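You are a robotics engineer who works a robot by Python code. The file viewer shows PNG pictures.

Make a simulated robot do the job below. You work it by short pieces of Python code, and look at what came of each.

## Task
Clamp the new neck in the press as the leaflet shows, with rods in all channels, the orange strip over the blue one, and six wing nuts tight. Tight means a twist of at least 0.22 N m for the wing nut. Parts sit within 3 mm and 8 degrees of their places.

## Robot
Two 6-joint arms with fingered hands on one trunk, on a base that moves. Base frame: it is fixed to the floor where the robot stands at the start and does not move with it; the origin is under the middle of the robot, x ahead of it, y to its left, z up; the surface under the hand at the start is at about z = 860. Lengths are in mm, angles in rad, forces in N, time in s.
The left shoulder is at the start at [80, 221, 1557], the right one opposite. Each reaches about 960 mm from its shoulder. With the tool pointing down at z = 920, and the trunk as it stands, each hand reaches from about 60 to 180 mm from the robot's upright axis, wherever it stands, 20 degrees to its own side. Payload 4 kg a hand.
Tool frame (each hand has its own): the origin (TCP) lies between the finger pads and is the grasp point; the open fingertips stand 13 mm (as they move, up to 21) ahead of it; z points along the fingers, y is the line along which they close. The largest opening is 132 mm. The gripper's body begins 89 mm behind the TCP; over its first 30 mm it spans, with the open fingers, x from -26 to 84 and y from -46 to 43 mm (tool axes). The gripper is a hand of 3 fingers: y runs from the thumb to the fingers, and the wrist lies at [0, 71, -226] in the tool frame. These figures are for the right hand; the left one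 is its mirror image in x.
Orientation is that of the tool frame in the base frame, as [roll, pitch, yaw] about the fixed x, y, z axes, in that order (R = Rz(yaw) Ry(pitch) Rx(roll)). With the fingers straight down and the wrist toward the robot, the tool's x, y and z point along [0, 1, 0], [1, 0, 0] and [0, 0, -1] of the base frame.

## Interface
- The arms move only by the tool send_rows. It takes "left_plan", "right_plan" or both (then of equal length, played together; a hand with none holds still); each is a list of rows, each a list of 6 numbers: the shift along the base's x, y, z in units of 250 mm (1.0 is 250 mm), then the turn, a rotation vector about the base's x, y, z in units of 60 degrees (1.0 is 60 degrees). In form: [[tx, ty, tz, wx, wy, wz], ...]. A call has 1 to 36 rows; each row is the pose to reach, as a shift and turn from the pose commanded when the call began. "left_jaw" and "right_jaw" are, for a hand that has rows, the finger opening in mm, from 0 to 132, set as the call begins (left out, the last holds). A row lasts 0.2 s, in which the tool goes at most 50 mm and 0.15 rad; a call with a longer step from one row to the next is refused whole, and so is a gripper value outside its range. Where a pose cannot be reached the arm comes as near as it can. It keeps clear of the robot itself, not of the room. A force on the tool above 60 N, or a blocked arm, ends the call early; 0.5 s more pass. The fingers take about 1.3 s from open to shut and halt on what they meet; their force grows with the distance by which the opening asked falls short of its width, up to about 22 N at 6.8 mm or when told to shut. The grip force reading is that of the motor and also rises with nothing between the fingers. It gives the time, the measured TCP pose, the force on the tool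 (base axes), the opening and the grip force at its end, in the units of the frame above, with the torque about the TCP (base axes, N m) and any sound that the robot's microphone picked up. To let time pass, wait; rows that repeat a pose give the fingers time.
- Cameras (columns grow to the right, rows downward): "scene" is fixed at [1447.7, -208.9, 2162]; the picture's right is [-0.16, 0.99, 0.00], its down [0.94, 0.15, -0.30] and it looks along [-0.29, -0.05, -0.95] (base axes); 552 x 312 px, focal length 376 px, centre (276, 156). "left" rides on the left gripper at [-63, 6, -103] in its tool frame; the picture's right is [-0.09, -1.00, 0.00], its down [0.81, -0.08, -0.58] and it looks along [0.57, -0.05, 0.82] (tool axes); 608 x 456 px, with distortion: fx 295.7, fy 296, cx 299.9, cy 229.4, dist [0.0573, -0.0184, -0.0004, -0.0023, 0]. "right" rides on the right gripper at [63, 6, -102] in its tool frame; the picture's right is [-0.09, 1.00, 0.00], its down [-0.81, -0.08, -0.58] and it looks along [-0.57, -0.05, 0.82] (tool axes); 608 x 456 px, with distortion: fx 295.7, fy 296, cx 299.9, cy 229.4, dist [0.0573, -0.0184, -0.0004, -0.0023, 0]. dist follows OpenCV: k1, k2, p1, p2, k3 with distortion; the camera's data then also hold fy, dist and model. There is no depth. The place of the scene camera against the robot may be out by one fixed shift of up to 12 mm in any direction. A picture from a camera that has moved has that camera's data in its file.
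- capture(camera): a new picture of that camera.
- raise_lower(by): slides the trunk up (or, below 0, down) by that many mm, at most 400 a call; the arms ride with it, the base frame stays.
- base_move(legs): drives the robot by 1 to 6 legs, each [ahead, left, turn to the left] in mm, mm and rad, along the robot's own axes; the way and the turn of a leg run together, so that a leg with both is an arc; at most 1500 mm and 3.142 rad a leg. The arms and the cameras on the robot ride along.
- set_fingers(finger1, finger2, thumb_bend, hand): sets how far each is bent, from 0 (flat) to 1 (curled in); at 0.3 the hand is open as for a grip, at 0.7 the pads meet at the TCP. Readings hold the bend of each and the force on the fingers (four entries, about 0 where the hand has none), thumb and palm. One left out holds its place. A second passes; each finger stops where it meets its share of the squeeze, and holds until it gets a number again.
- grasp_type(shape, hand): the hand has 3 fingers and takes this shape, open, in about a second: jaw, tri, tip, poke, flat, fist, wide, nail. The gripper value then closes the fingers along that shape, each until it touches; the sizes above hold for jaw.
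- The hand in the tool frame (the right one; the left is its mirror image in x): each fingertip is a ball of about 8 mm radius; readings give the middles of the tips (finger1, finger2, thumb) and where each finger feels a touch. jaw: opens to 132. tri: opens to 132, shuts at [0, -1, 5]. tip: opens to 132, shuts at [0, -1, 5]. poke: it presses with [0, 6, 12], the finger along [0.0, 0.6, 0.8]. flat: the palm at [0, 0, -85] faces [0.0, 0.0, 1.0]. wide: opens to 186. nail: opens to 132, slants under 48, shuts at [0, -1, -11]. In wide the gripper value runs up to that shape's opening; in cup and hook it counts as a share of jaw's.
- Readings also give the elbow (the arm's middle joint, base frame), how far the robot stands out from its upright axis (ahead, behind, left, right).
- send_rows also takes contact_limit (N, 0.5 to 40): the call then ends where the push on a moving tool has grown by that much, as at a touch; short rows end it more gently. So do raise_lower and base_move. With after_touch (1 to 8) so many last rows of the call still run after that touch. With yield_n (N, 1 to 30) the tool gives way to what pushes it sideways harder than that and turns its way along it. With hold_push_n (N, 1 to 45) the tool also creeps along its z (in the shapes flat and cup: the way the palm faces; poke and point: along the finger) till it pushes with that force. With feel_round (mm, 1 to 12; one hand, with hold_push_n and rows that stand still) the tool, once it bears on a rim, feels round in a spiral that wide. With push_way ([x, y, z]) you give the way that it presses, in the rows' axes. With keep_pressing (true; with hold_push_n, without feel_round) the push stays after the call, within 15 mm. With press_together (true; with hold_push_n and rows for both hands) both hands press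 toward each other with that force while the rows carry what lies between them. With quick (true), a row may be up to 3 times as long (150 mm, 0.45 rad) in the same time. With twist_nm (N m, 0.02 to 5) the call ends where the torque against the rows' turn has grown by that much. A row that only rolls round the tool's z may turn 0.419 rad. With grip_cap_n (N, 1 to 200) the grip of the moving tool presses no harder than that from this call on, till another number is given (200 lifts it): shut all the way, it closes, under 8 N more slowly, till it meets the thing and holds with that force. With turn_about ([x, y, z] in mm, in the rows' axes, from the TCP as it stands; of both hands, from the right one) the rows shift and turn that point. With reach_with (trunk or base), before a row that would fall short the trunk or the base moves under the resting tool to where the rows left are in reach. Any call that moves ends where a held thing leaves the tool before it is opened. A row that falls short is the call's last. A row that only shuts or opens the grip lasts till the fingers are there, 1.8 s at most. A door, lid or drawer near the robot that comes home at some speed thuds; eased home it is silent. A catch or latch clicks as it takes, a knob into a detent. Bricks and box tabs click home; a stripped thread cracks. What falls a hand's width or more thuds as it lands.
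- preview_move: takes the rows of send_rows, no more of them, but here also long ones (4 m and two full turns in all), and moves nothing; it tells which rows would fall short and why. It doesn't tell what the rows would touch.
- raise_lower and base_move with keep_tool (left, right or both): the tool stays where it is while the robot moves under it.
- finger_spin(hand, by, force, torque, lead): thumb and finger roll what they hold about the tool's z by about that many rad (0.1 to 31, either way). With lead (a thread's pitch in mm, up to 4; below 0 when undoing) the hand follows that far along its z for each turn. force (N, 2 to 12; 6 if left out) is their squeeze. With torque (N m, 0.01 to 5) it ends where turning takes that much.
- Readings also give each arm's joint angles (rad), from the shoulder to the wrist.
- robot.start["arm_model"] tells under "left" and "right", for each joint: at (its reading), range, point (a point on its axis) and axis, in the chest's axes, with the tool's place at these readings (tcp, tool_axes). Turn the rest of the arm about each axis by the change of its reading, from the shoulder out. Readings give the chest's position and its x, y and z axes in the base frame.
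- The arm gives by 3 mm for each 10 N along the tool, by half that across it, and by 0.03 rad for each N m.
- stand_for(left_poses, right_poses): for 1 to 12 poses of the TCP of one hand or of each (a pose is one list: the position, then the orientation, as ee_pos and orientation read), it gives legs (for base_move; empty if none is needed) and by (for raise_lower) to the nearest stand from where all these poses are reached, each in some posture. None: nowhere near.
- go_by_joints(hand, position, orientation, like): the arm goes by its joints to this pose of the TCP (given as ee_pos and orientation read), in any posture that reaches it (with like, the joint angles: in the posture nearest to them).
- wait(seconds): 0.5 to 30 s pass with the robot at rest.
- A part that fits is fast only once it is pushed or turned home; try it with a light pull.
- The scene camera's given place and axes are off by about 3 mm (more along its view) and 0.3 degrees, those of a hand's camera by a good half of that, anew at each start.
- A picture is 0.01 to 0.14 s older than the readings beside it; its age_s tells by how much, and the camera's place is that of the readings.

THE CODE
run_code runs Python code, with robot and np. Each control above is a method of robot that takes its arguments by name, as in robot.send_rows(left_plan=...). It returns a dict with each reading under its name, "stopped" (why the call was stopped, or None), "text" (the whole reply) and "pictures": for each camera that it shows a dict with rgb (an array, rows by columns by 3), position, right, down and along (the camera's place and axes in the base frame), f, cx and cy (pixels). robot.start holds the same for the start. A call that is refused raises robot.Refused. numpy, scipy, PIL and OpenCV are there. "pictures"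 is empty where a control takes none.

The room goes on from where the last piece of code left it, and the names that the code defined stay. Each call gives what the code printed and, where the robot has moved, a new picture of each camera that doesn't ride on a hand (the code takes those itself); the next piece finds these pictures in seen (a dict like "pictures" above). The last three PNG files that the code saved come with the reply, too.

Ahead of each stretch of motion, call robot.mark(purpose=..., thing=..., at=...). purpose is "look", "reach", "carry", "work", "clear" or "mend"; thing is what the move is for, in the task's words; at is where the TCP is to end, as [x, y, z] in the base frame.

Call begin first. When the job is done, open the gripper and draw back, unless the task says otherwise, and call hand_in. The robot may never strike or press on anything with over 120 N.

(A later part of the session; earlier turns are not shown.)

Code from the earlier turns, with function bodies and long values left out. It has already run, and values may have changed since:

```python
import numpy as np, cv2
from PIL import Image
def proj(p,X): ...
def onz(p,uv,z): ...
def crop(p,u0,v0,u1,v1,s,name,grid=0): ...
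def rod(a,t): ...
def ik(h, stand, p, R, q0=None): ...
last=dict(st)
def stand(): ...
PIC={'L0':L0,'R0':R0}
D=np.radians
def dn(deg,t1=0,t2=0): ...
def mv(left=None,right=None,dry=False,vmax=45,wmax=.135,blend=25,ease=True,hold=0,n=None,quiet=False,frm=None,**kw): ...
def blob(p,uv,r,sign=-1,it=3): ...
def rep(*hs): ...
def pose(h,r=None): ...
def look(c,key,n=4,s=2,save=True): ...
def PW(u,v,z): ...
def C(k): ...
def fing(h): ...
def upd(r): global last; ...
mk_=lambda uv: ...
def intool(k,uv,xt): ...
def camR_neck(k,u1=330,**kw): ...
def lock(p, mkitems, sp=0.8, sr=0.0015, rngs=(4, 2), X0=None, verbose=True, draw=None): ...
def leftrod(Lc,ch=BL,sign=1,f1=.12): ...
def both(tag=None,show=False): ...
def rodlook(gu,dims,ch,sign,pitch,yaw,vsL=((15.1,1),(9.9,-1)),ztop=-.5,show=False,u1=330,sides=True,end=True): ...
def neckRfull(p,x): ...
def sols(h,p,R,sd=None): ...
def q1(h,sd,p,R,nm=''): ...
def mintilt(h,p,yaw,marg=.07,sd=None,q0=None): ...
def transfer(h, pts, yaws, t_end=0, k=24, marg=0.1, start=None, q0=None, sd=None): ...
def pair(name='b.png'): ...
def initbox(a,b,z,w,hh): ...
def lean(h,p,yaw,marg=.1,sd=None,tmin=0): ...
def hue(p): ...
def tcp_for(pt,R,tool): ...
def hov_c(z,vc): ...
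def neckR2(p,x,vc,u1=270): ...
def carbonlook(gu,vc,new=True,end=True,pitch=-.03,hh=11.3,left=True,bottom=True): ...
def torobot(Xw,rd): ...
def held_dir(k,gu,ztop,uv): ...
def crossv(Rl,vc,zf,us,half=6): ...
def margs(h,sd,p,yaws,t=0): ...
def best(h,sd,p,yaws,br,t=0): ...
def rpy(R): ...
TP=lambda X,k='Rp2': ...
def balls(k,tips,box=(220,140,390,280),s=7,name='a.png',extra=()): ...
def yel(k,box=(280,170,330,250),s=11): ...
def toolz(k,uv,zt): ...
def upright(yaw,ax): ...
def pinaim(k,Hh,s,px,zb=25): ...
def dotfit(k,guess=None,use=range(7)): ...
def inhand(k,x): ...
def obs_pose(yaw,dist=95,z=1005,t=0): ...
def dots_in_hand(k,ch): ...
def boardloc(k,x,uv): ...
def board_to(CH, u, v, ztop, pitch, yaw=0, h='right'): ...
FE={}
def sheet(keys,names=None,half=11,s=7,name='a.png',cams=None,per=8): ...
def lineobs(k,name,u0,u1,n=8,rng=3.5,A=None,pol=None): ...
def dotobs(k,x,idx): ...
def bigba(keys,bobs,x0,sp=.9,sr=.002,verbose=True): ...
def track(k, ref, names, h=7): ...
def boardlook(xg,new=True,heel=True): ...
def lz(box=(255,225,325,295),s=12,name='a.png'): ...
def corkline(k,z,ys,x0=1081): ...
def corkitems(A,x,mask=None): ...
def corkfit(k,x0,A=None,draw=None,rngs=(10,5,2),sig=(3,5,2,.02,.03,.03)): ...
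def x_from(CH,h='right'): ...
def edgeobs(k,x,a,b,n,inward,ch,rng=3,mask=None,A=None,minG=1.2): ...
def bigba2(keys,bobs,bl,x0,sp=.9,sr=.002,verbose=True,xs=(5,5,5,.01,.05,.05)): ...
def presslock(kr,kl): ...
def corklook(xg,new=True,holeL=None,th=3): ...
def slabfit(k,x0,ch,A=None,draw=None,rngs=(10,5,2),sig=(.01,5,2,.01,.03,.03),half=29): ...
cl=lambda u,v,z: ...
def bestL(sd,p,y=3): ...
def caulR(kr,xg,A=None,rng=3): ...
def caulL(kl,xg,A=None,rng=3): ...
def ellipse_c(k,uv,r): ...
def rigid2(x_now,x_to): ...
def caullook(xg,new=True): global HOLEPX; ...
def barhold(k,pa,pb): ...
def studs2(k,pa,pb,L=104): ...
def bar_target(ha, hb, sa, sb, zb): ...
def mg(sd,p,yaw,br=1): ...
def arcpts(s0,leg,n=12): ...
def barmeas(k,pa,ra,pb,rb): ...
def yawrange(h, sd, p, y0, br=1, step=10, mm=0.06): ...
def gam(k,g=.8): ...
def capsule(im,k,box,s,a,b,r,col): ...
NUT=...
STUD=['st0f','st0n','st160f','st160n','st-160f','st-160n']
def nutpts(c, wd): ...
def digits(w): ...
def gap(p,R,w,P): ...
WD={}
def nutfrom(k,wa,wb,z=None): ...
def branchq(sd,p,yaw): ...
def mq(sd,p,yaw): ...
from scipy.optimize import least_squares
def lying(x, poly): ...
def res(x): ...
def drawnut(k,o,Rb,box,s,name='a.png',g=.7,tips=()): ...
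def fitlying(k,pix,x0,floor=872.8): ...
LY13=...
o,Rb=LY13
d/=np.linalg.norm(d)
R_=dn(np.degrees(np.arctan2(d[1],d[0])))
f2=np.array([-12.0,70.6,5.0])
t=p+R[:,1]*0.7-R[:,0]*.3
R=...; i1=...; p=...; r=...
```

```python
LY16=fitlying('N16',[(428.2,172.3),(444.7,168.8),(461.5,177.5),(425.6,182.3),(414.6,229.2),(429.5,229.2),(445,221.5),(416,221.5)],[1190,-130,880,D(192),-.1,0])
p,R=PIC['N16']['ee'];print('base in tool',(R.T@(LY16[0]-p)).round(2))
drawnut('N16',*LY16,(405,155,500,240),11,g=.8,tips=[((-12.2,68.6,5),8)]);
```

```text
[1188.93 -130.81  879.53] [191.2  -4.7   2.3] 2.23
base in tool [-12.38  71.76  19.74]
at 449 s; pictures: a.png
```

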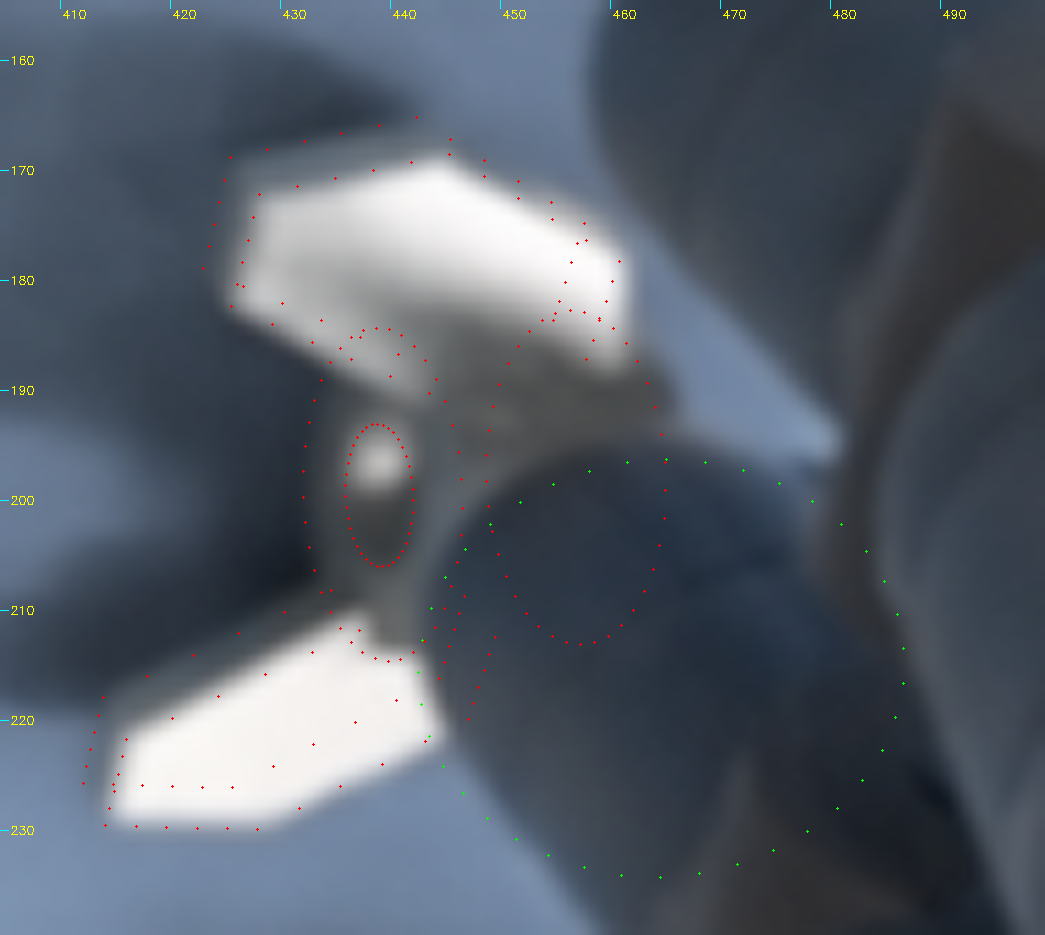

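```python
p,R=pose('right')
r=mv(right=[(p+d*9.0+[0,0,0.4],R)],n=6,ease=False,hold_push_n=2.0);fing('right')
look('right','N17',save=False)
drawnut('N17',*LY16,(405,145,500,240),11,g=.8,tips=[(last['right_fingertips'][1],8)]);
```

```text
plan right n 6 minmarg 0.77 maxdq 0.01 elbowz 1257 err 0.0 q end [ 0.84  0.45  0.83  0.69 -0.98  1.86] elbow [1424. -334. 1257.]
  >> ["right joints allow a turn about the tool's z of: [0.698, -0.524]"]
t 451.0 stopped None | stand [1668.1   -683.7     -3.054 1577.6  ]
  right [1125.6 -130.9  897.4] rd- [ 0.4  0.3 -1.5] yaw 12.45 z [0.005 0.001] F [-0.6, -0.6, 1.4] T [0.03, -0.06, -0.05] w 124.0 g 0.0 q [ 0.84  0.46  0.82  0.7  -0.97  1.86]
  tips [[11.0, 70.8, 4.9], [-12.0, 70.3, 5.2], [-0.5, -70.7, 3.9]] ff [0.0, 1.1, 0.1, 0.0, 0.0, 0.0] touch [None, [-12.5, 66.2, 11.2], None]
at 451 s; pictures: scene, a.png
```

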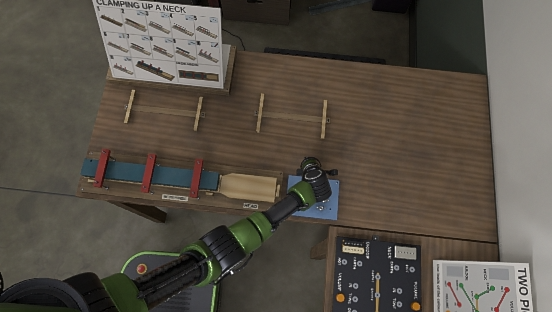

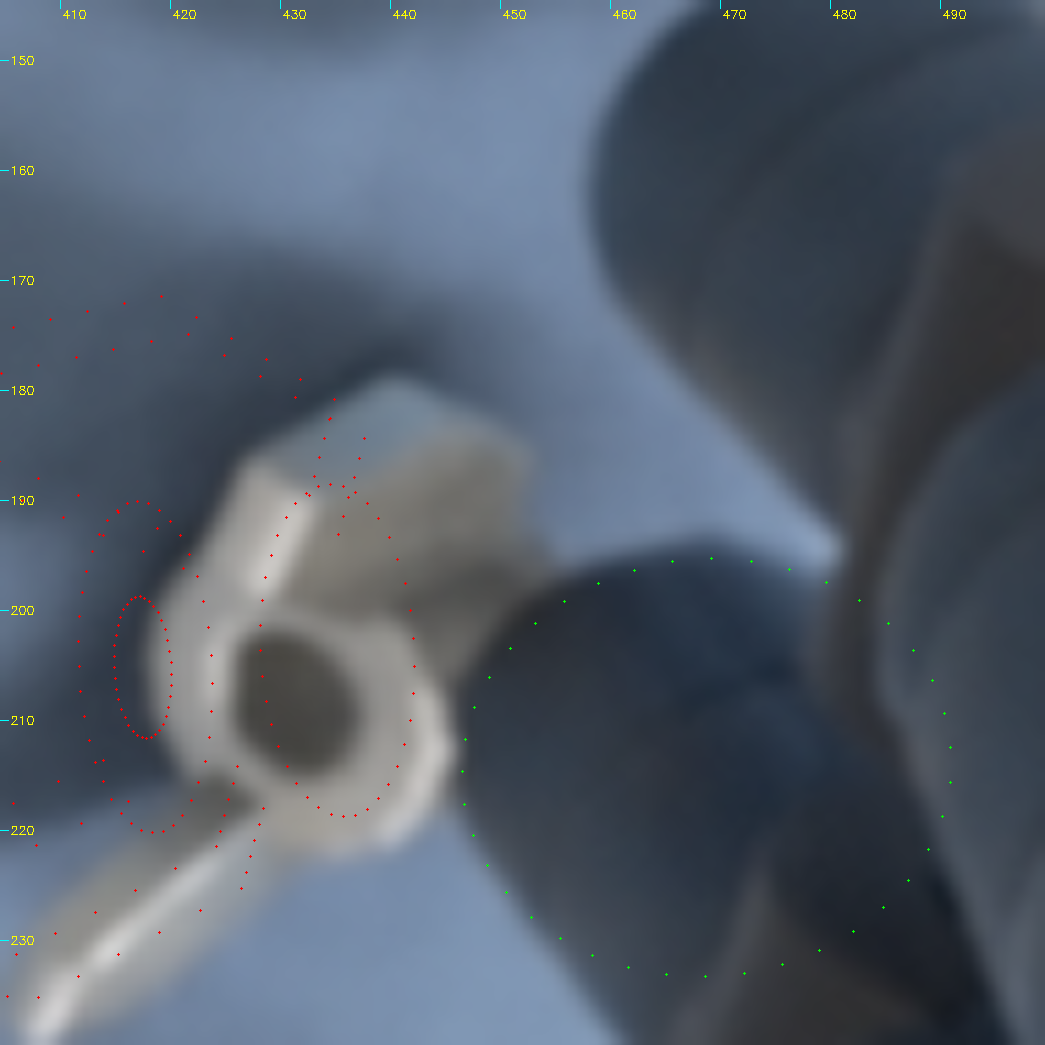

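```python
def fitpts(k,B,pix,x0,floor=872.8):
    A=C(k);pix=np.array(pix,float);NP=np.array([[7*np.cos(a),7*np.sin(a),-.8] for a in np.linspace(0,6.28,60)])
    def res(x):
        o,Rb=lying(x,None);sg=np.sign(Rb[:,0]@PIC[k]['ee'][1][:,0])
        return np.r_[(proj(A,o+(np.array(B)*[sg,1,1])@Rb.T)-pix).ravel(),((o+NP@Rb.T)[:,2].min()-floor)*1.5]
    s=least_squares(res,x0);print(s.x[:3].round(2),np.degrees(s.x[3:6]).round(1),np.abs(s.fun[:-1]).max().round(2));return lying(s.x,None)
LY17=fitpts('N17',[(0,0,8),(16,1.5,17.1),(16,-1.5,17.1),(17,-1.5,9.9),(17,1.5,9.9),(11.1,1.5,17.1),(11.6,1.5,1.9)],[(431.3,208.3),(433,189.5),(427,186),(440.5,178.7),(447,182),(429,199.5),(453,186)][:7],[1192,-130,878,D(192),0,.7])
drawnut('N17',*LY17,(395,165,490,255),11,g=.8,tips=[(last['right_fingertips'][1],8)]);
```

```text
[1192.54 -129.87  879.13] [193.5 -15.1  32.1] 0.72
at 451 s; pictures: a.png
```

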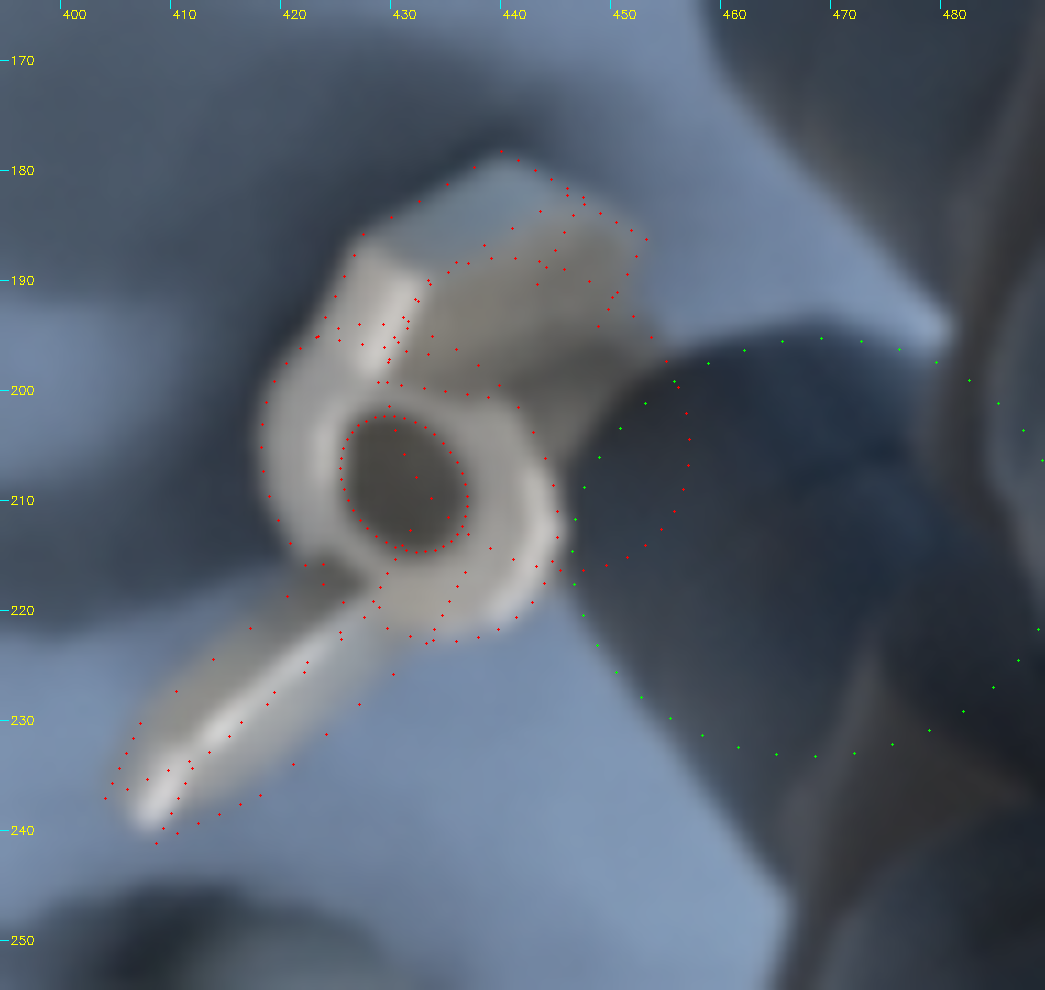

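```python
p,R=pose('right')
r=mv(right=[(p+d*4.2-[0,0,1.7],R),(p+d*7.5-[0,0,4.0],R)],n=5,ease=False,blend=1,hold_push_n=2.0);fing('right')
look('right','N18',save=False)
drawnut('N18',*LY17,(385,155,490,255),10,g=.8,tips=[(last['right_fingertips'][1],8)]);
```

```text
plan right n 5 minmarg 0.79 maxdq 0.00 elbowz 1256 err 0.0 q end [ 0.86  0.45  0.83  0.7  -0.97  1.84] elbow [1428. -334. 1256.]
  >> ["right joints allow a turn about the tool's z of: [0.698, -0.524]"]
t 452.7 stopped None | stand [1668.1   -683.6     -3.054 1577.6  ]
  right [1132.4 -129.6  895.3] rd- [ 0.2  0.1 -0. ] yaw 12.43 z [0.003 0.   ] F [1.1, 0.1, 0.2] T [-0.02, -0.06, 0.0] w 124.1 g 0.1 q [ 0.86  0.45  0.84  0.7  -0.98  1.84]
  tips [[11.0, 70.8, 4.9], [-12.6, 68.6, 5.1], [-0.5, -70.7, 3.9]] ff [0.0, 0.7, 0.0, 0.0, 0.0, 0.1] touch [None, [-12.6, 64.5, 9.3], None]
at 453 s; pictures: scene, a.png
```

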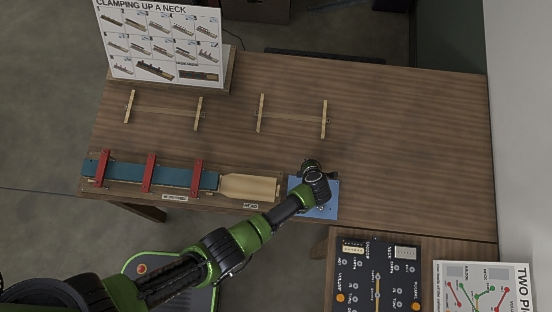

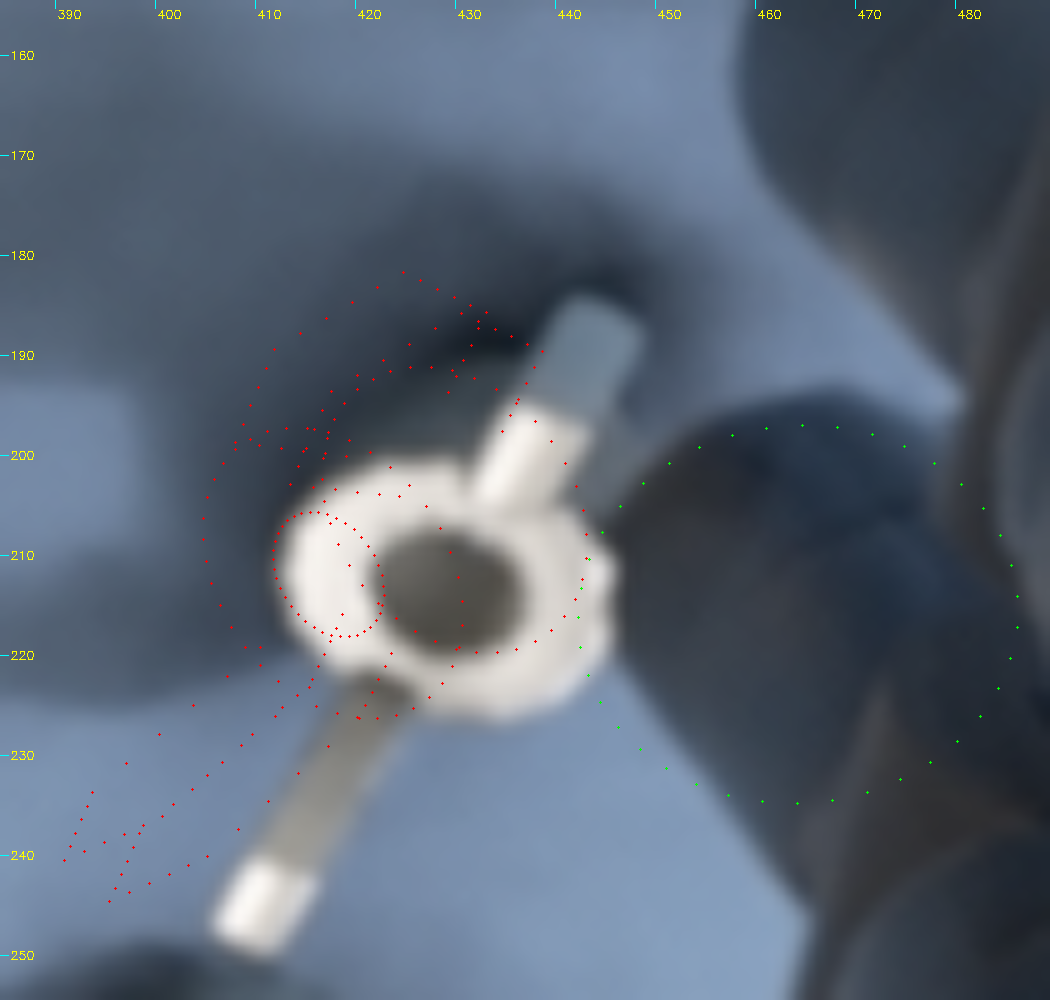

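```python
LY18=fitpts('N18',[(0,0,8),(16,1.5,17.1),(16,-1.5,17.1),(17,-1.5,9.9),(17,1.5,9.9),(-16,1.5,17.1),(-16,-1.5,17.1)],[(429.2,213.6),(443.7,197.3),(437,194.3),(442,183.5),(449,187),(411.8,250.3),(405.6,247.7)],[1195,-130,877,D(193),-.25,1.0])
```

```text
[1195.24 -130.2   877.29] [196.1 -18.8  56.8] 0.61
at 453 s; pictures: none, as the robot has not moved
```

```python
p,R=pose('right')
rows=[list(np.r_[(d*s_+[0,0,z_])/250,0,0,0]) for s_,z_ in[(2,-0.6),(4.5,-1),(8,0),(11,6),(12,18),(12,28)]]
r=upd(robot.send_rows(right_plan=rows));rep('right')
look('right','N19',save=True)
```

```text
t 454.6 stopped None | stand [1668.    -683.6     -3.054 1577.6  ]
  right [1144.1 -127.   923.1] rd- [0.3 0.3 0.8] yaw 12.43 z [0.002 0.   ] F [0.9, -0.3, 0.6] T [-0.01, 0.0, 0.02] w 124.3 g 0.0 q [ 0.88  0.38  1.02  0.66 -1.08  1.92]
at 455 s; pictures: scene, N19.png
```

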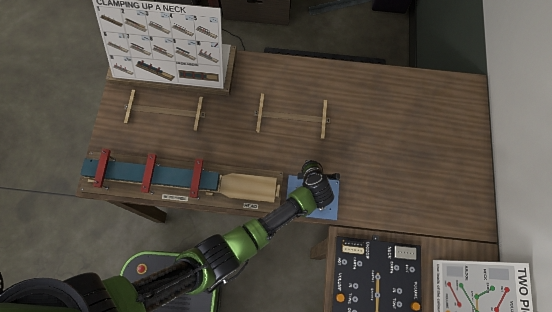

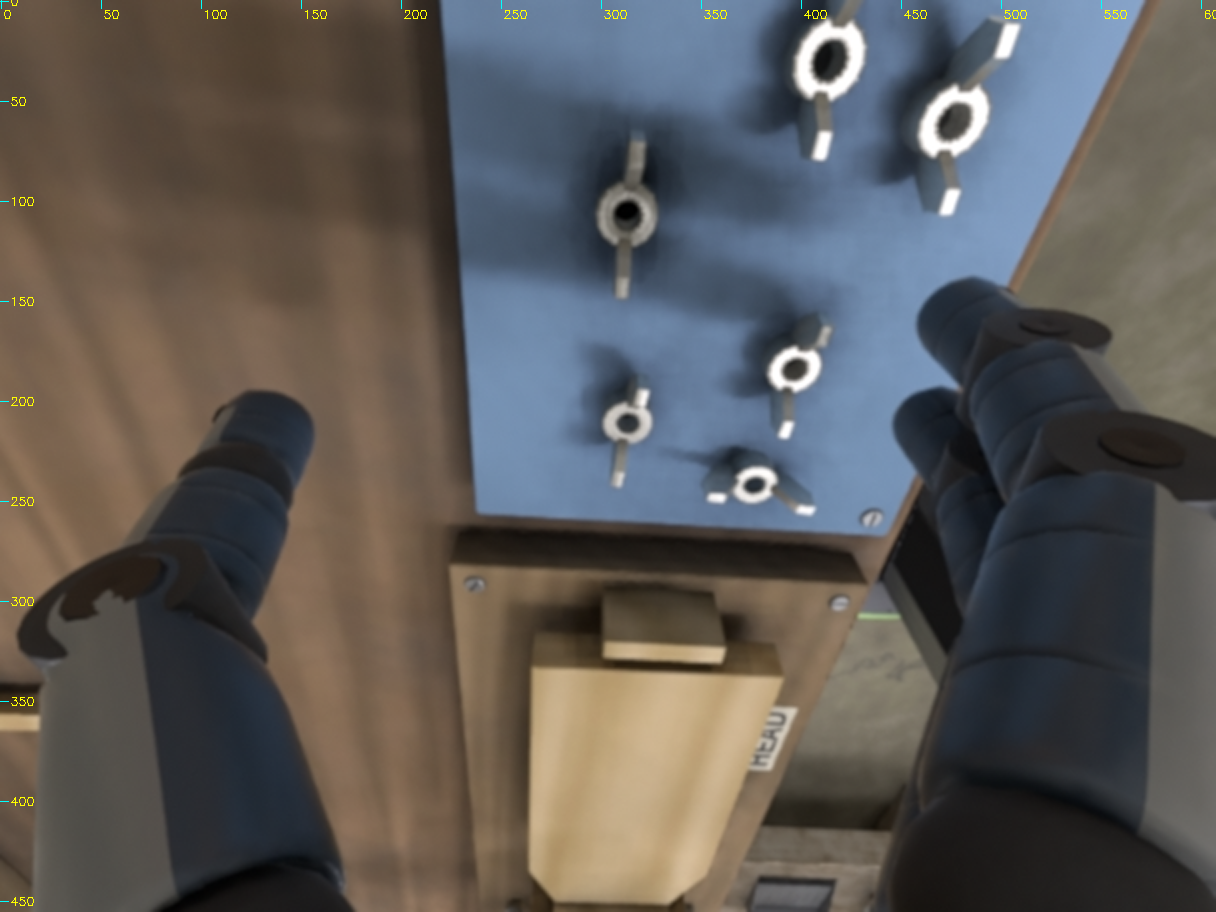

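```python
k='N19';A=C(k)
for n_,b,wa,wb in[('E',(397,184),(411,167.5),(392.5,214.5)),('F',(377.3,242.3),(358,248.5),(402,254.7)),('D',(313.5,211.5),(320.5,198),(308.3,239)),('C',(313,106.5),(319,78),(310.5,143))]:
    b=blob(PIC[k],b,4.5);c=onz(A,b,881.6);m,wd,L=nutfrom(k,wa,wb,890.6);print(n_,c.round(1),m.round(1),round(wd,1),round(L,1))
    if n_=='E':NUT['E']=(c[0],c[1],wd-90);WD['E']=wd
LEAN=3.
def RL(yw,lean=None):return dn(yw)@rod(np.array([1.,0,0]),D(LEAN if lean is None else lean))
def gripose(c,yw,z):
    q=np.array(c,float)-dn(yw)[:,1]*8.2;q[2]=z;return q,RL(yw)
x,y,_=NUT['F'];hF=gripose((x,y,0),177.4,908)
print(RL(0).round(3))
p,R=pose('right')
W=[(np.array([1165,-150,925.]),dn(60)),(np.array([1185,-160,915.]),RL(120,1)),hF]
mv(right=W,dry=True)
```

```text
E [1196.9 -129.9  881.6] [1196.6 -130.   890.6] 88.7 27.0
F [1196.9 -169.3  881.6] [1196.9 -169.3  890.6] 177.1 26.8
D [1155.2 -152.   881.6] [1155.  -151.8  890.6] 84.7 27.2
C [1146.4  -96.3  881.6] [1146.8  -97.2  890.6] 90.9 26.6
[[ 0.     0.999 -0.052]
 [ 1.     0.     0.   ]
 [ 0.    -0.052 -0.999]]
  plan right n 23 minmarg 0.11 maxdq 0.12 elbowz 1244 err 0.0 q end [ 0.69  0.55  0.68 -0.39 -1.88 -0.55] elbow [1379. -341. 1279.]
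dry ok True
at 455 s; pictures: scene
```

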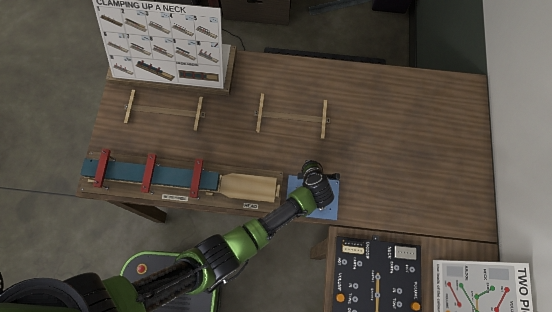

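```python
robot.mark(purpose='reach',thing='wing nut',at=[float(hF[0][0]),float(hF[0][1]),887.5])
mv(right=W,right_jaw=32,hold=1);fing('right')
look('right','F1',save=False)
def upnut(c,wd,z0=872.7):
    Z=np.array([0,0,1.]);X=np.array([np.cos(D(wd)),np.sin(D(wd)),0]);return np.array([c[0],c[1],z0+.9]),np.c_[X,np.cross(Z,X),Z]
drawnut('F1',*upnut(NUT['F'],177.2),(230,130,390,260),7,tips=[(t_,8) for t_ in last['right_fingertips']]);
```

```text
plan right n 24 minmarg 0.11 maxdq 0.12 elbowz 1244 err 0.0 q end [ 0.69  0.55  0.68 -0.39 -1.88 -0.55] elbow [1379. -341. 1279.]
  >> ["right joints allow a turn about the tool's z of: [3.665, -2.269]"]
t 459.7 stopped None | stand [1667.7   -683.8     -3.054 1577.6  ]
  right [1205.  -169.   907.7] rd- [-0.4  0.3  0.2] yaw 177.53 z [ 0.056 -0.004] F [0.6, -0.3, -0.5] T [0.03, -0.02, 0.01] w 33.6 g 0.0 q [ 0.69  0.57  0.66 -0.39 -1.88 -0.55]
  tips [[12.1, 23.3, 4.9], [-11.7, 24.3, 6.7], [-0.1, -25.1, 3.8]] ff [0.0, 0.2, 0.0, 0.1, 0.1, 0.0] touch None
at 460 s; pictures: scene, a.png
```

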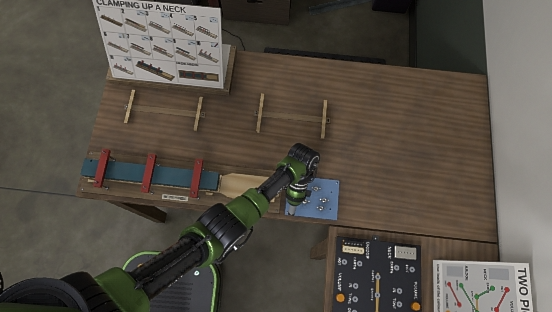

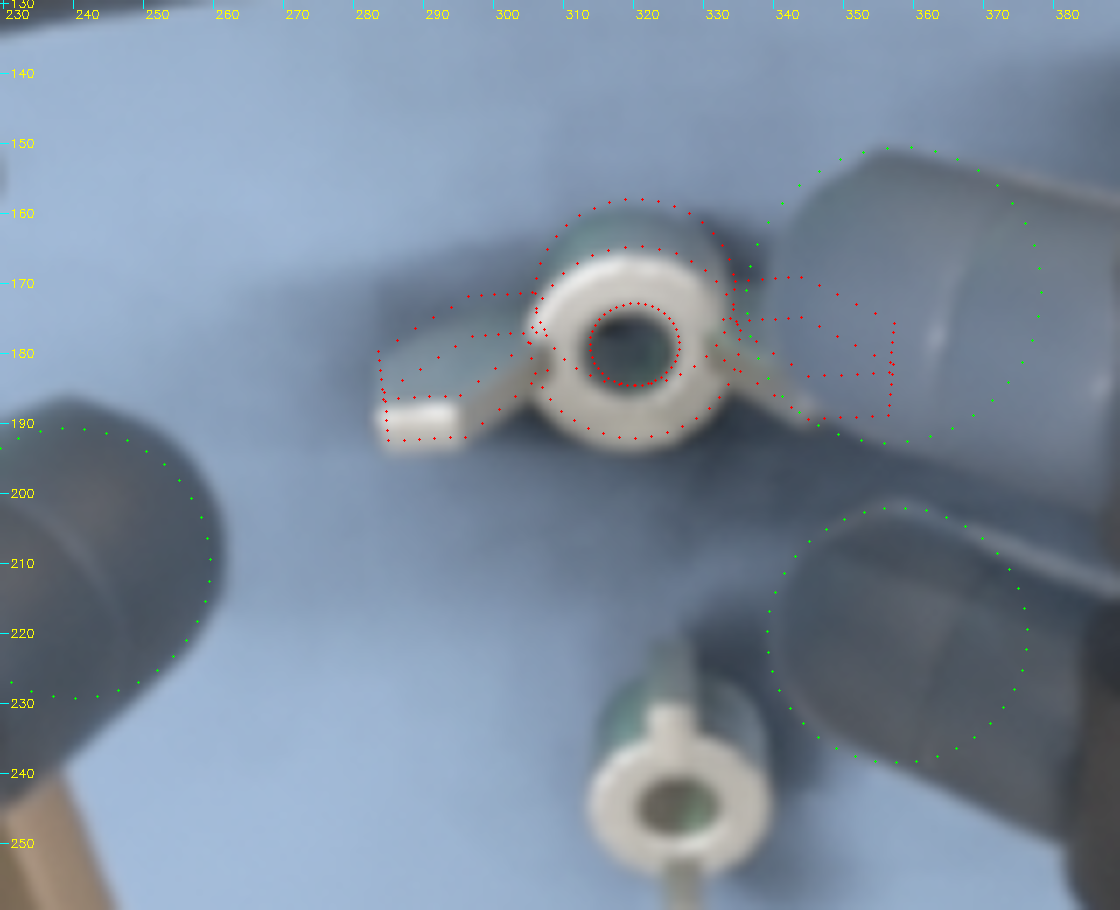

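```python
b=blob(PIC['F1'],(319.3,180),5.8);c=onz(C('F1'),b,881.7);print(b,c)
q_,R_=gripose(c,177.3,887.3)
r=mv(right=[(q_+[0,0,12],R_),(q_,R_)],right_jaw=27,vmax=5,blend=3,contact_limit=1.5);fing('right')
look('right','F2',save=False)
drawnut('F2',*upnut(c,177.2),(230,140,390,260),7,tips=[(t_,8) for t_ in last['right_fingertips']]);
```

```text
[319.25232524 179.89714251] [1197.37922847 -168.8437457   881.7       ]
  plan right n 6 minmarg 0.14 maxdq 0.05 elbowz 1281 err 0.0 q end [ 0.69  0.63  0.48 -0.37 -1.76 -0.5 ] elbow [1361. -328. 1296.]
  >> ["right joints allow a turn about the tool's z of: [0.349, -2.443]", "stopped in row 6 (right hand): the force on the tool changed by as much as was asked; the commanded pose now lies on the row's line, as far along as the tool got"]
t 461.7 stopped stopped in row 6 (right hand): the force on the tool changed by as much as was asked; the commanded pose now lies on the row's line, as far along as the tool got | stand [1667.8   -683.8     -3.054 1577.6  ]
  right [1205.2 -169.2  889.3] rd- [0.6 0.5 1.1] yaw 177.50 z [ 0.057 -0.004] F [0.2, -1.8, 2.2] T [0.0, 0.03, -0.02] w 27.5 g 0.0 q [ 0.69  0.64  0.47 -0.37 -1.77 -0.5 ]
  tips [[12.2, 20.9, 5.0], [-10.9, 22.1, 5.7], [-0.3, -22.2, 3.9]] ff [1.0, 1.7, 0.1, 0.0, 0.1, 0.1] touch [[10.8, 20.1, 14.1], [-12.3, 19.5, 14.1], None]
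at 462 s; pictures: scene, a.png
```

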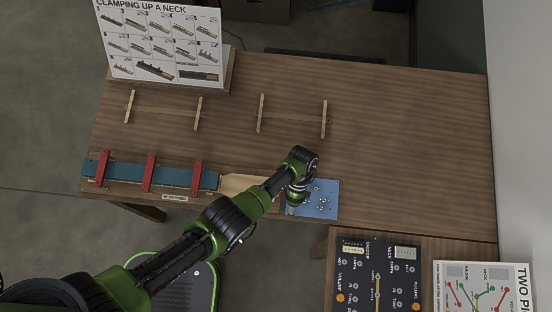

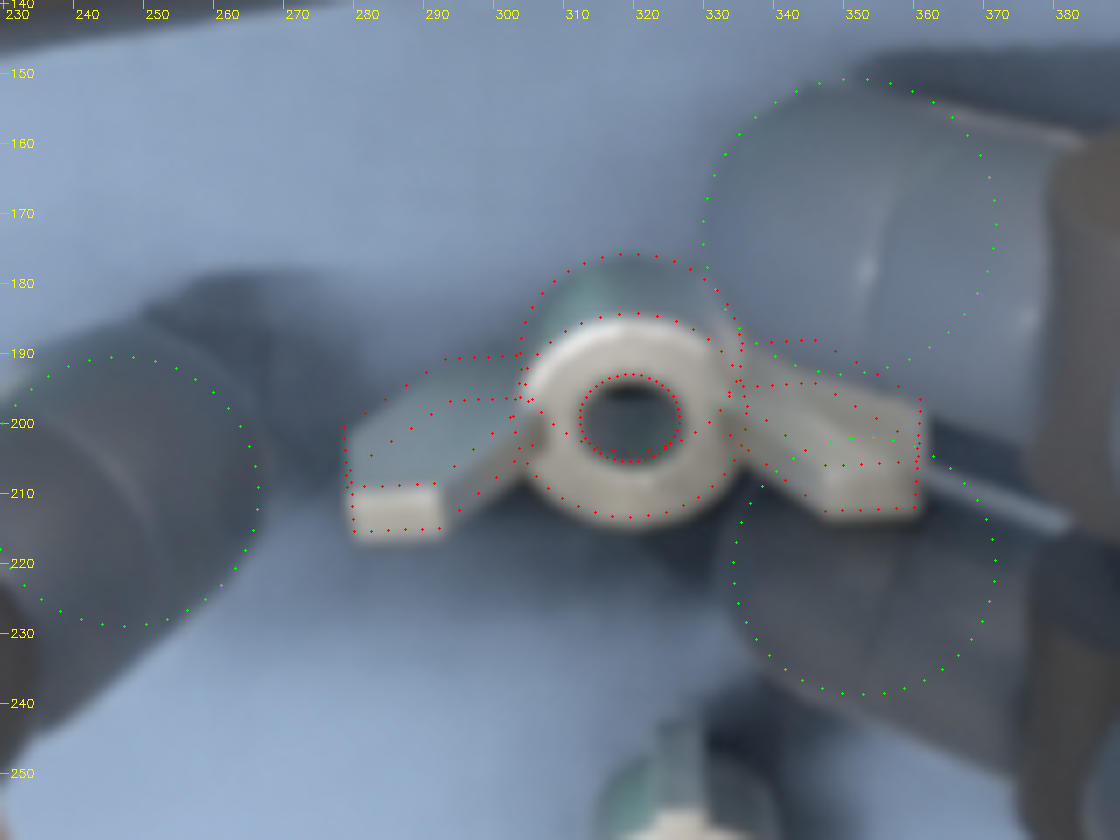

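```python
p,R=pose('right')
mv(right=[(p+[0,0,0.5],R)],right_jaw=0,grip_cap_n=8,n=1,hold=2,quiet=True);rep('right');fing('right')
look('right','F3',save=False)
drawnut('F3',*upnut(c,177.2,873.3),(230,140,390,260),7,tips=[(t_,8) for t_ in last['right_fingertips']]);
```

```text
>> ["right joints allow a turn about the tool's z of: [0.349, -2.443]"]
t 463.4 stopped None | stand [1667.9   -683.9     -3.054 1577.6  ]
  right [1204.8 -169.   891. ] rd- [0.5 0.6 0.3] yaw 177.46 z [ 0.055 -0.004] F [0.3, 1.2, 2.3] T [0.02, 0.0, -0.04] w 11.6 g 8.3 q [ 0.69  0.63  0.5  -0.38 -1.78 -0.51]
  tips [[12.5, 8.7, 4.7], [-12.4, 7.7, 5.0], [-0.6, -18.1, 3.6]] ff [4.7, 4.2, 0.0, 0.0, 8.2, 0.0] touch [[6.7, 6.6, 6.9], [-7.0, 6.3, 6.2], [0.4, -11.9, 5.7]]
at 463 s; pictures: scene, a.png
```

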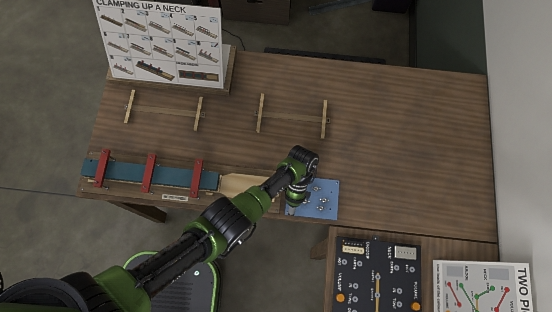

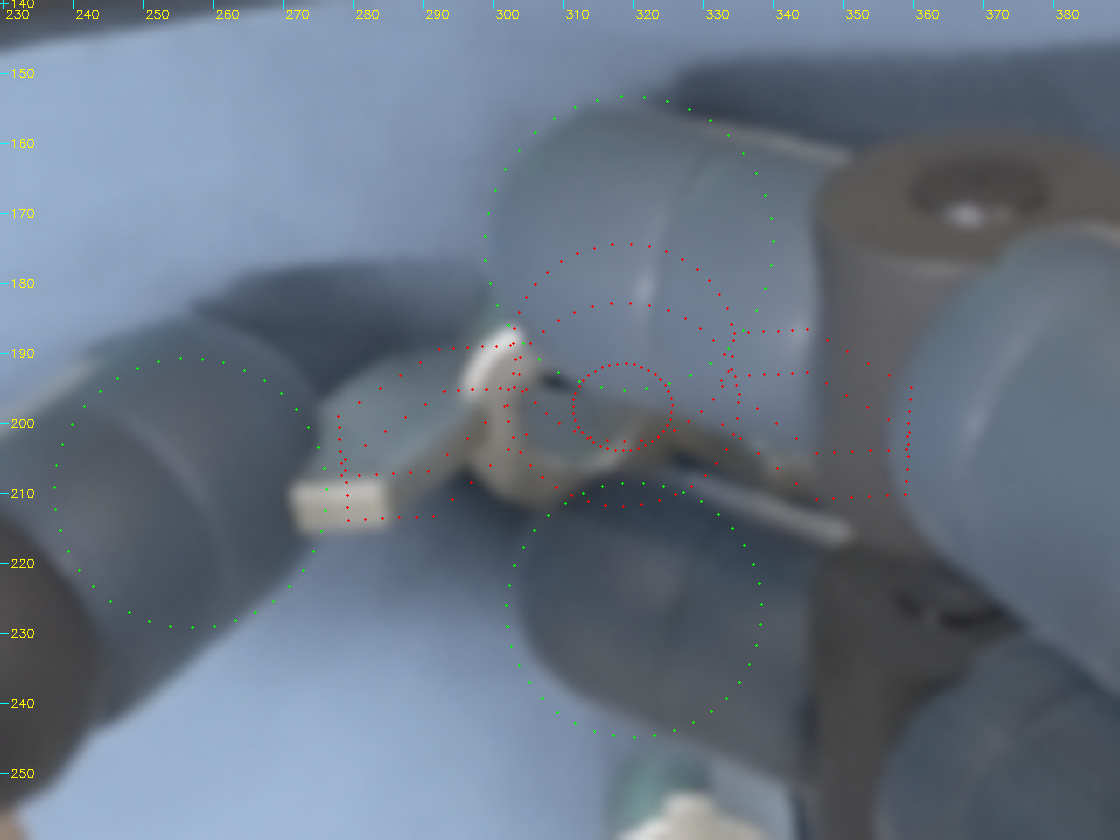

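```python
p,R=pose('right')
q_=p.copy();q_[2]=889.3;q_-=dn(177.4)[:,1]*1.5
mv(right=[(q_,R)],right_jaw=23,pre=1,n=2,hold=1,quiet=True);rep('right');fing('right')
look('right','F4',save=False)
drawnut('F4',*upnut(c,177.2,873.3),(230,140,390,260),7,tips=[(t_,8) for t_ in last['right_fingertips']]);
```

```text
>> ["right joints allow a turn about the tool's z of: [0.349, -2.443]"]
t 464.8 stopped None | stand [1667.4   -684.2     -3.054 1578.   ]
  right [1205.6 -169.4  889.6] rd- [ 0.   0.2 -0. ] yaw 177.47 z [ 0.054 -0.005] F [-0.8, -0.9, 2.5] T [-0.02, 0.04, 0.02] w 22.5 g 0.1 q [ 0.69  0.63  0.49 -0.38 -1.77 -0.51]
  tips [[11.9, 19.9, 4.7], [-12.0, 19.2, 5.0], [0.0, -20.5, 3.5]] ff [2.7, 0.2, 0.1, 0.0, 0.1, 0.0] touch [[12.1, 19.0, 14.5], None, None]
at 465 s; pictures: scene, a.png
```

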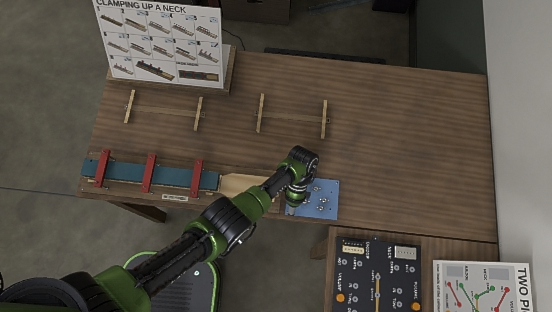

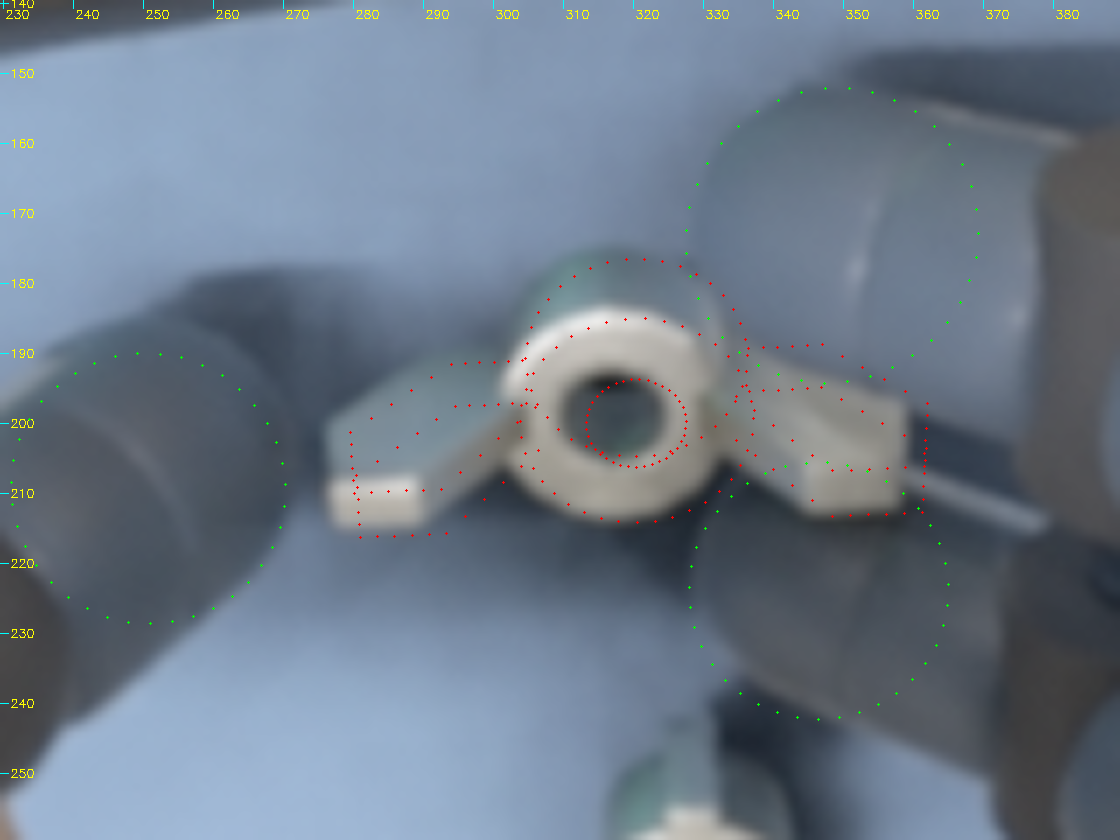

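```python
p,R=pose('right')
mv(right=[(p+[0,0,0.3],R)],right_jaw=0,grip_cap_n=3.5,n=1,hold=2,quiet=True);rep('right');fing('right')
look('right','F5',save=False)
drawnut('F5',*upnut(c,177.2,873.3),(230,140,390,260),7,tips=[(t_,8) for t_ in last['right_fingertips']]);
```

```text
>> ["right joints allow a turn about the tool's z of: [0.349, -2.443]"]
t 466.3 stopped None | stand [1667.5   -684.2     -3.054 1577.9  ]
  right [1205.8 -169.   889.6] rd- [-0.1  0.1  0. ] yaw 177.44 z [ 0.054 -0.005] F [-1.0, -0.2, 2.3] T [-0.04, 0.06, -0.01] w 8.7 g 3.0 q [ 0.69  0.63  0.49 -0.38 -1.77 -0.51]
  tips [[13.3, 10.1, 6.2], [-11.7, 8.6, 6.1], [0.1, -20.1, 4.9]] ff [4.5, 2.5, 0.0, 0.0, 4.2, 0.0] touch [[8.2, 7.8, 10.6], [-6.5, 6.8, 5.3], [0.6, -13.6, 5.1]]
at 466 s; pictures: scene, a.png
```

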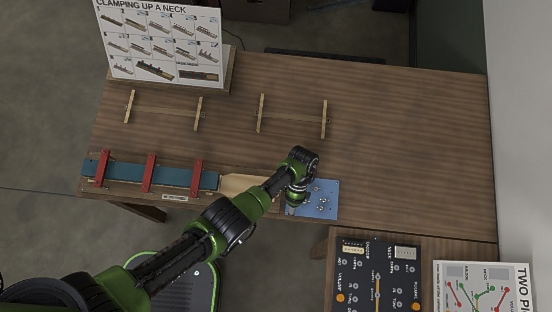

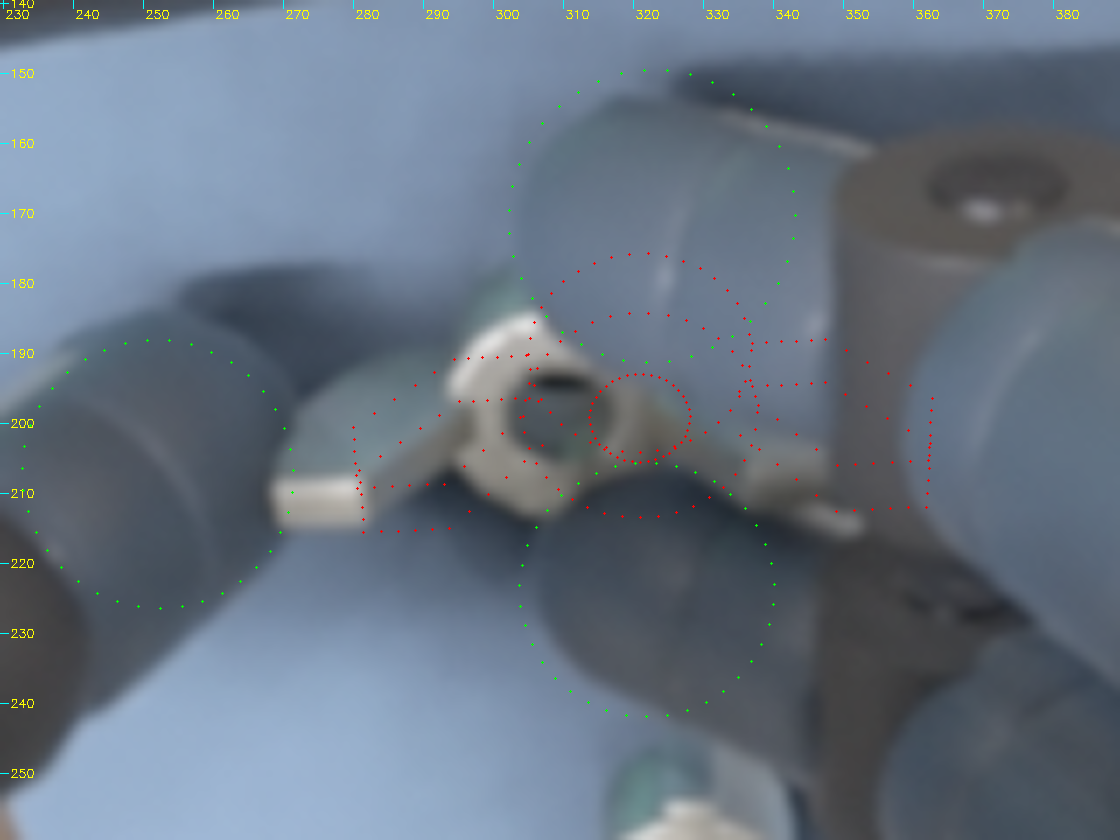

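```python
robot.mark(purpose='carry',thing='wing nut',at=list(map(float,PW(160,52,990))))
p,R=pose('right')
mv(right=[(p+[0,0,22],R)],vmax=9,quiet=True);rep('right');fing('right')
look('right','F6',n=8,save=False)
Image.fromarray(np.hstack([crop(gam(k,.7),255,165,360,230,8,None,5) for k in('F5','F6')])).save('a.png')
```

```text
>> ["right joints allow a turn about the tool's z of: [3.665, -2.269]"]
t 467.7 stopped None | stand [1667.4   -683.8     -3.054 1577.9  ]
  right [1206.9 -168.9  910.4] rd- [-1.1  1.1 -0.1] yaw 177.43 z [ 0.056 -0.004] F [-0.4, -1.4, 0.3] T [0.02, -0.02, 0.0] w 9.4 g 3.5 q [ 0.69  0.55  0.7  -0.39 -1.9  -0.56]
  tips [[13.3, 10.1, 6.2], [-11.7, 8.6, 6.1], [-0.4, -19.2, 4.5]] ff [3.1, 3.1, 0.0, 0.0, 5.0, 0.0] touch [[5.6, 8.1, 5.6], [-6.3, 7.3, 7.1], [0.0, -11.8, 5.3]]
at 468 s; pictures: scene, a.png
```

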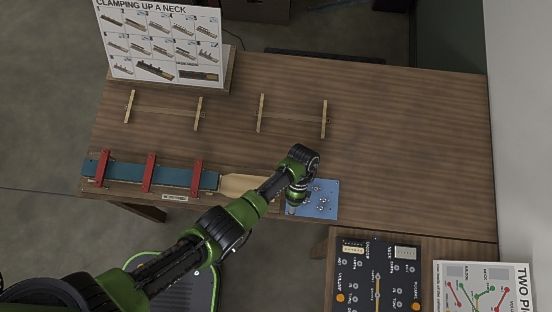

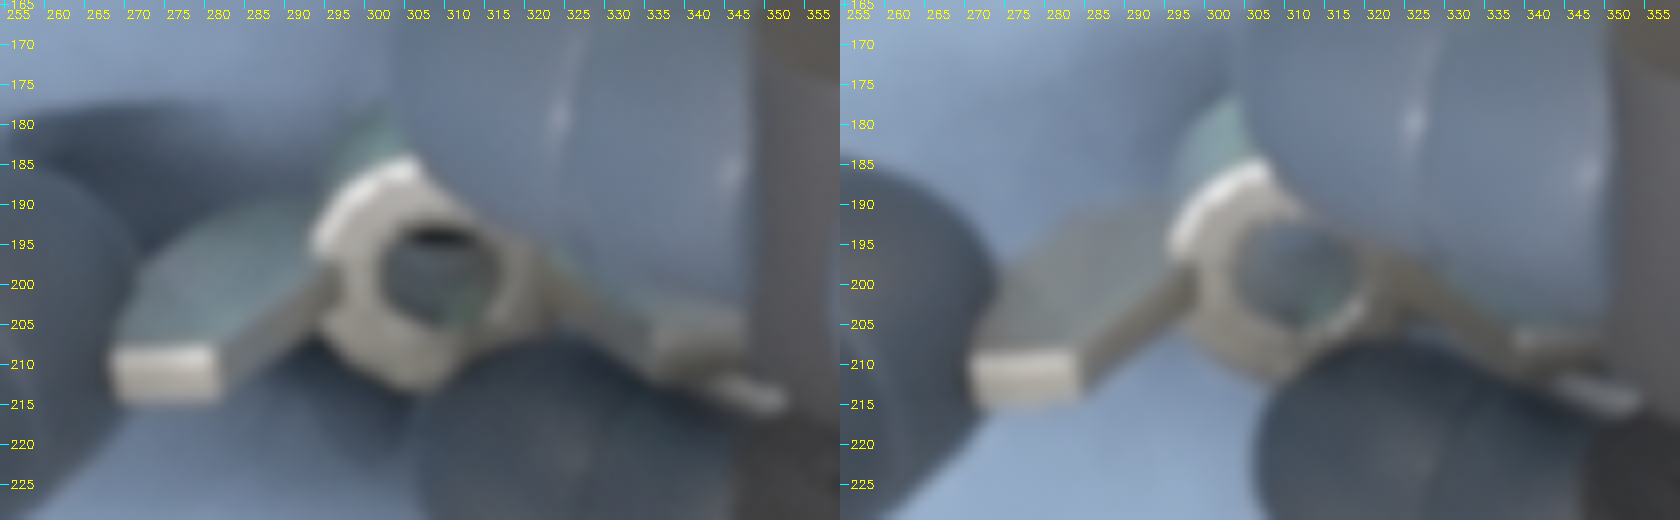

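```python
def yr2(p,y0,lean=3,mm=.07,step=5,sd=None):
    sd=sd or stand();out=[]
    def P_(y):return np.array(p)-dn(y)[:,1]*4.5
    s=[o for o in ik('right',sd,P_(y0),RL(y0,lean)) if abs(o['q'][3])<2 and o['q'][5]<0]
    if not s:return None
    o0=max(s,key=lambda o:o['marg'])
    for sg in(-1,1):
        q=o0['q'];y=y0
        while abs(y-y0)<400:
            o=ik('right',sd,P_(y+sg*step),RL(y+sg*step,lean),q)[0]
            if o['ep']>1 or o['er']>.005 or o['marg']<mm:break
            q=o['q'];y+=sg*step
        out.append(y)
    return out
for s_ in STUD:
    print(s_,[yr2(PW(FE[s_][0],FE[s_][1],z),330) for z in(1015,990,975)])
k='F5';p,R=PIC[k]['ee'];b=onz(C(k),(309.5,199.2),883.0);w=onz(C(k),(275,211.3),892.1);print(R.T@(b-p),R.T@(w-p),b,w,np.linalg.norm((b-w)[:2]))
k='F4';p,R=PIC[k]['ee']
for z in(891,892,893):
    a_,b_=onz(C(k),(282.8,211.3),z),onz(C(k),(351.7,209.7),z);print(z,np.linalg.norm(a_-b_),(a_+b_)/2,onz(C(k),(317.3,199),z-9.1))
```

```text
st0f [[285, 375], [280, 375], [275, 375]]
st0n [[295, 380], [290, 380], [290, 380]]
st160f [[265, 355], [260, 355], [255, 355]]
st160n [[275, 355], [270, 355], [265, 355]]
st-160f [[285, 390], [275, 390], [245, 390]]
st-160n [[305, 395], [300, 400], [295, 400]]
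[1.00045508 4.07362259 6.36774072] [ 1.50005543 -9.82900429 -1.98792405] [1202.069143   -169.86449932  883.        ] [1215.46254112 -170.9399785   892.1       ] 13.436508791893052
891 27.309646561956264 [1198.73439348 -169.24776435  891.        ] [1198.63853025 -169.32545534  881.9       ]
892 27.037648729184525 [1198.66299585 -169.85896807  892.        ] [1198.57394134 -169.8851573   882.9       ]
893 26.765650896413018 [1198.59159821 -170.4701718   893.        ] [1198.50935242 -170.44485926  883.9       ]
at 468 s; pictures: none, as the robot has not moved
```

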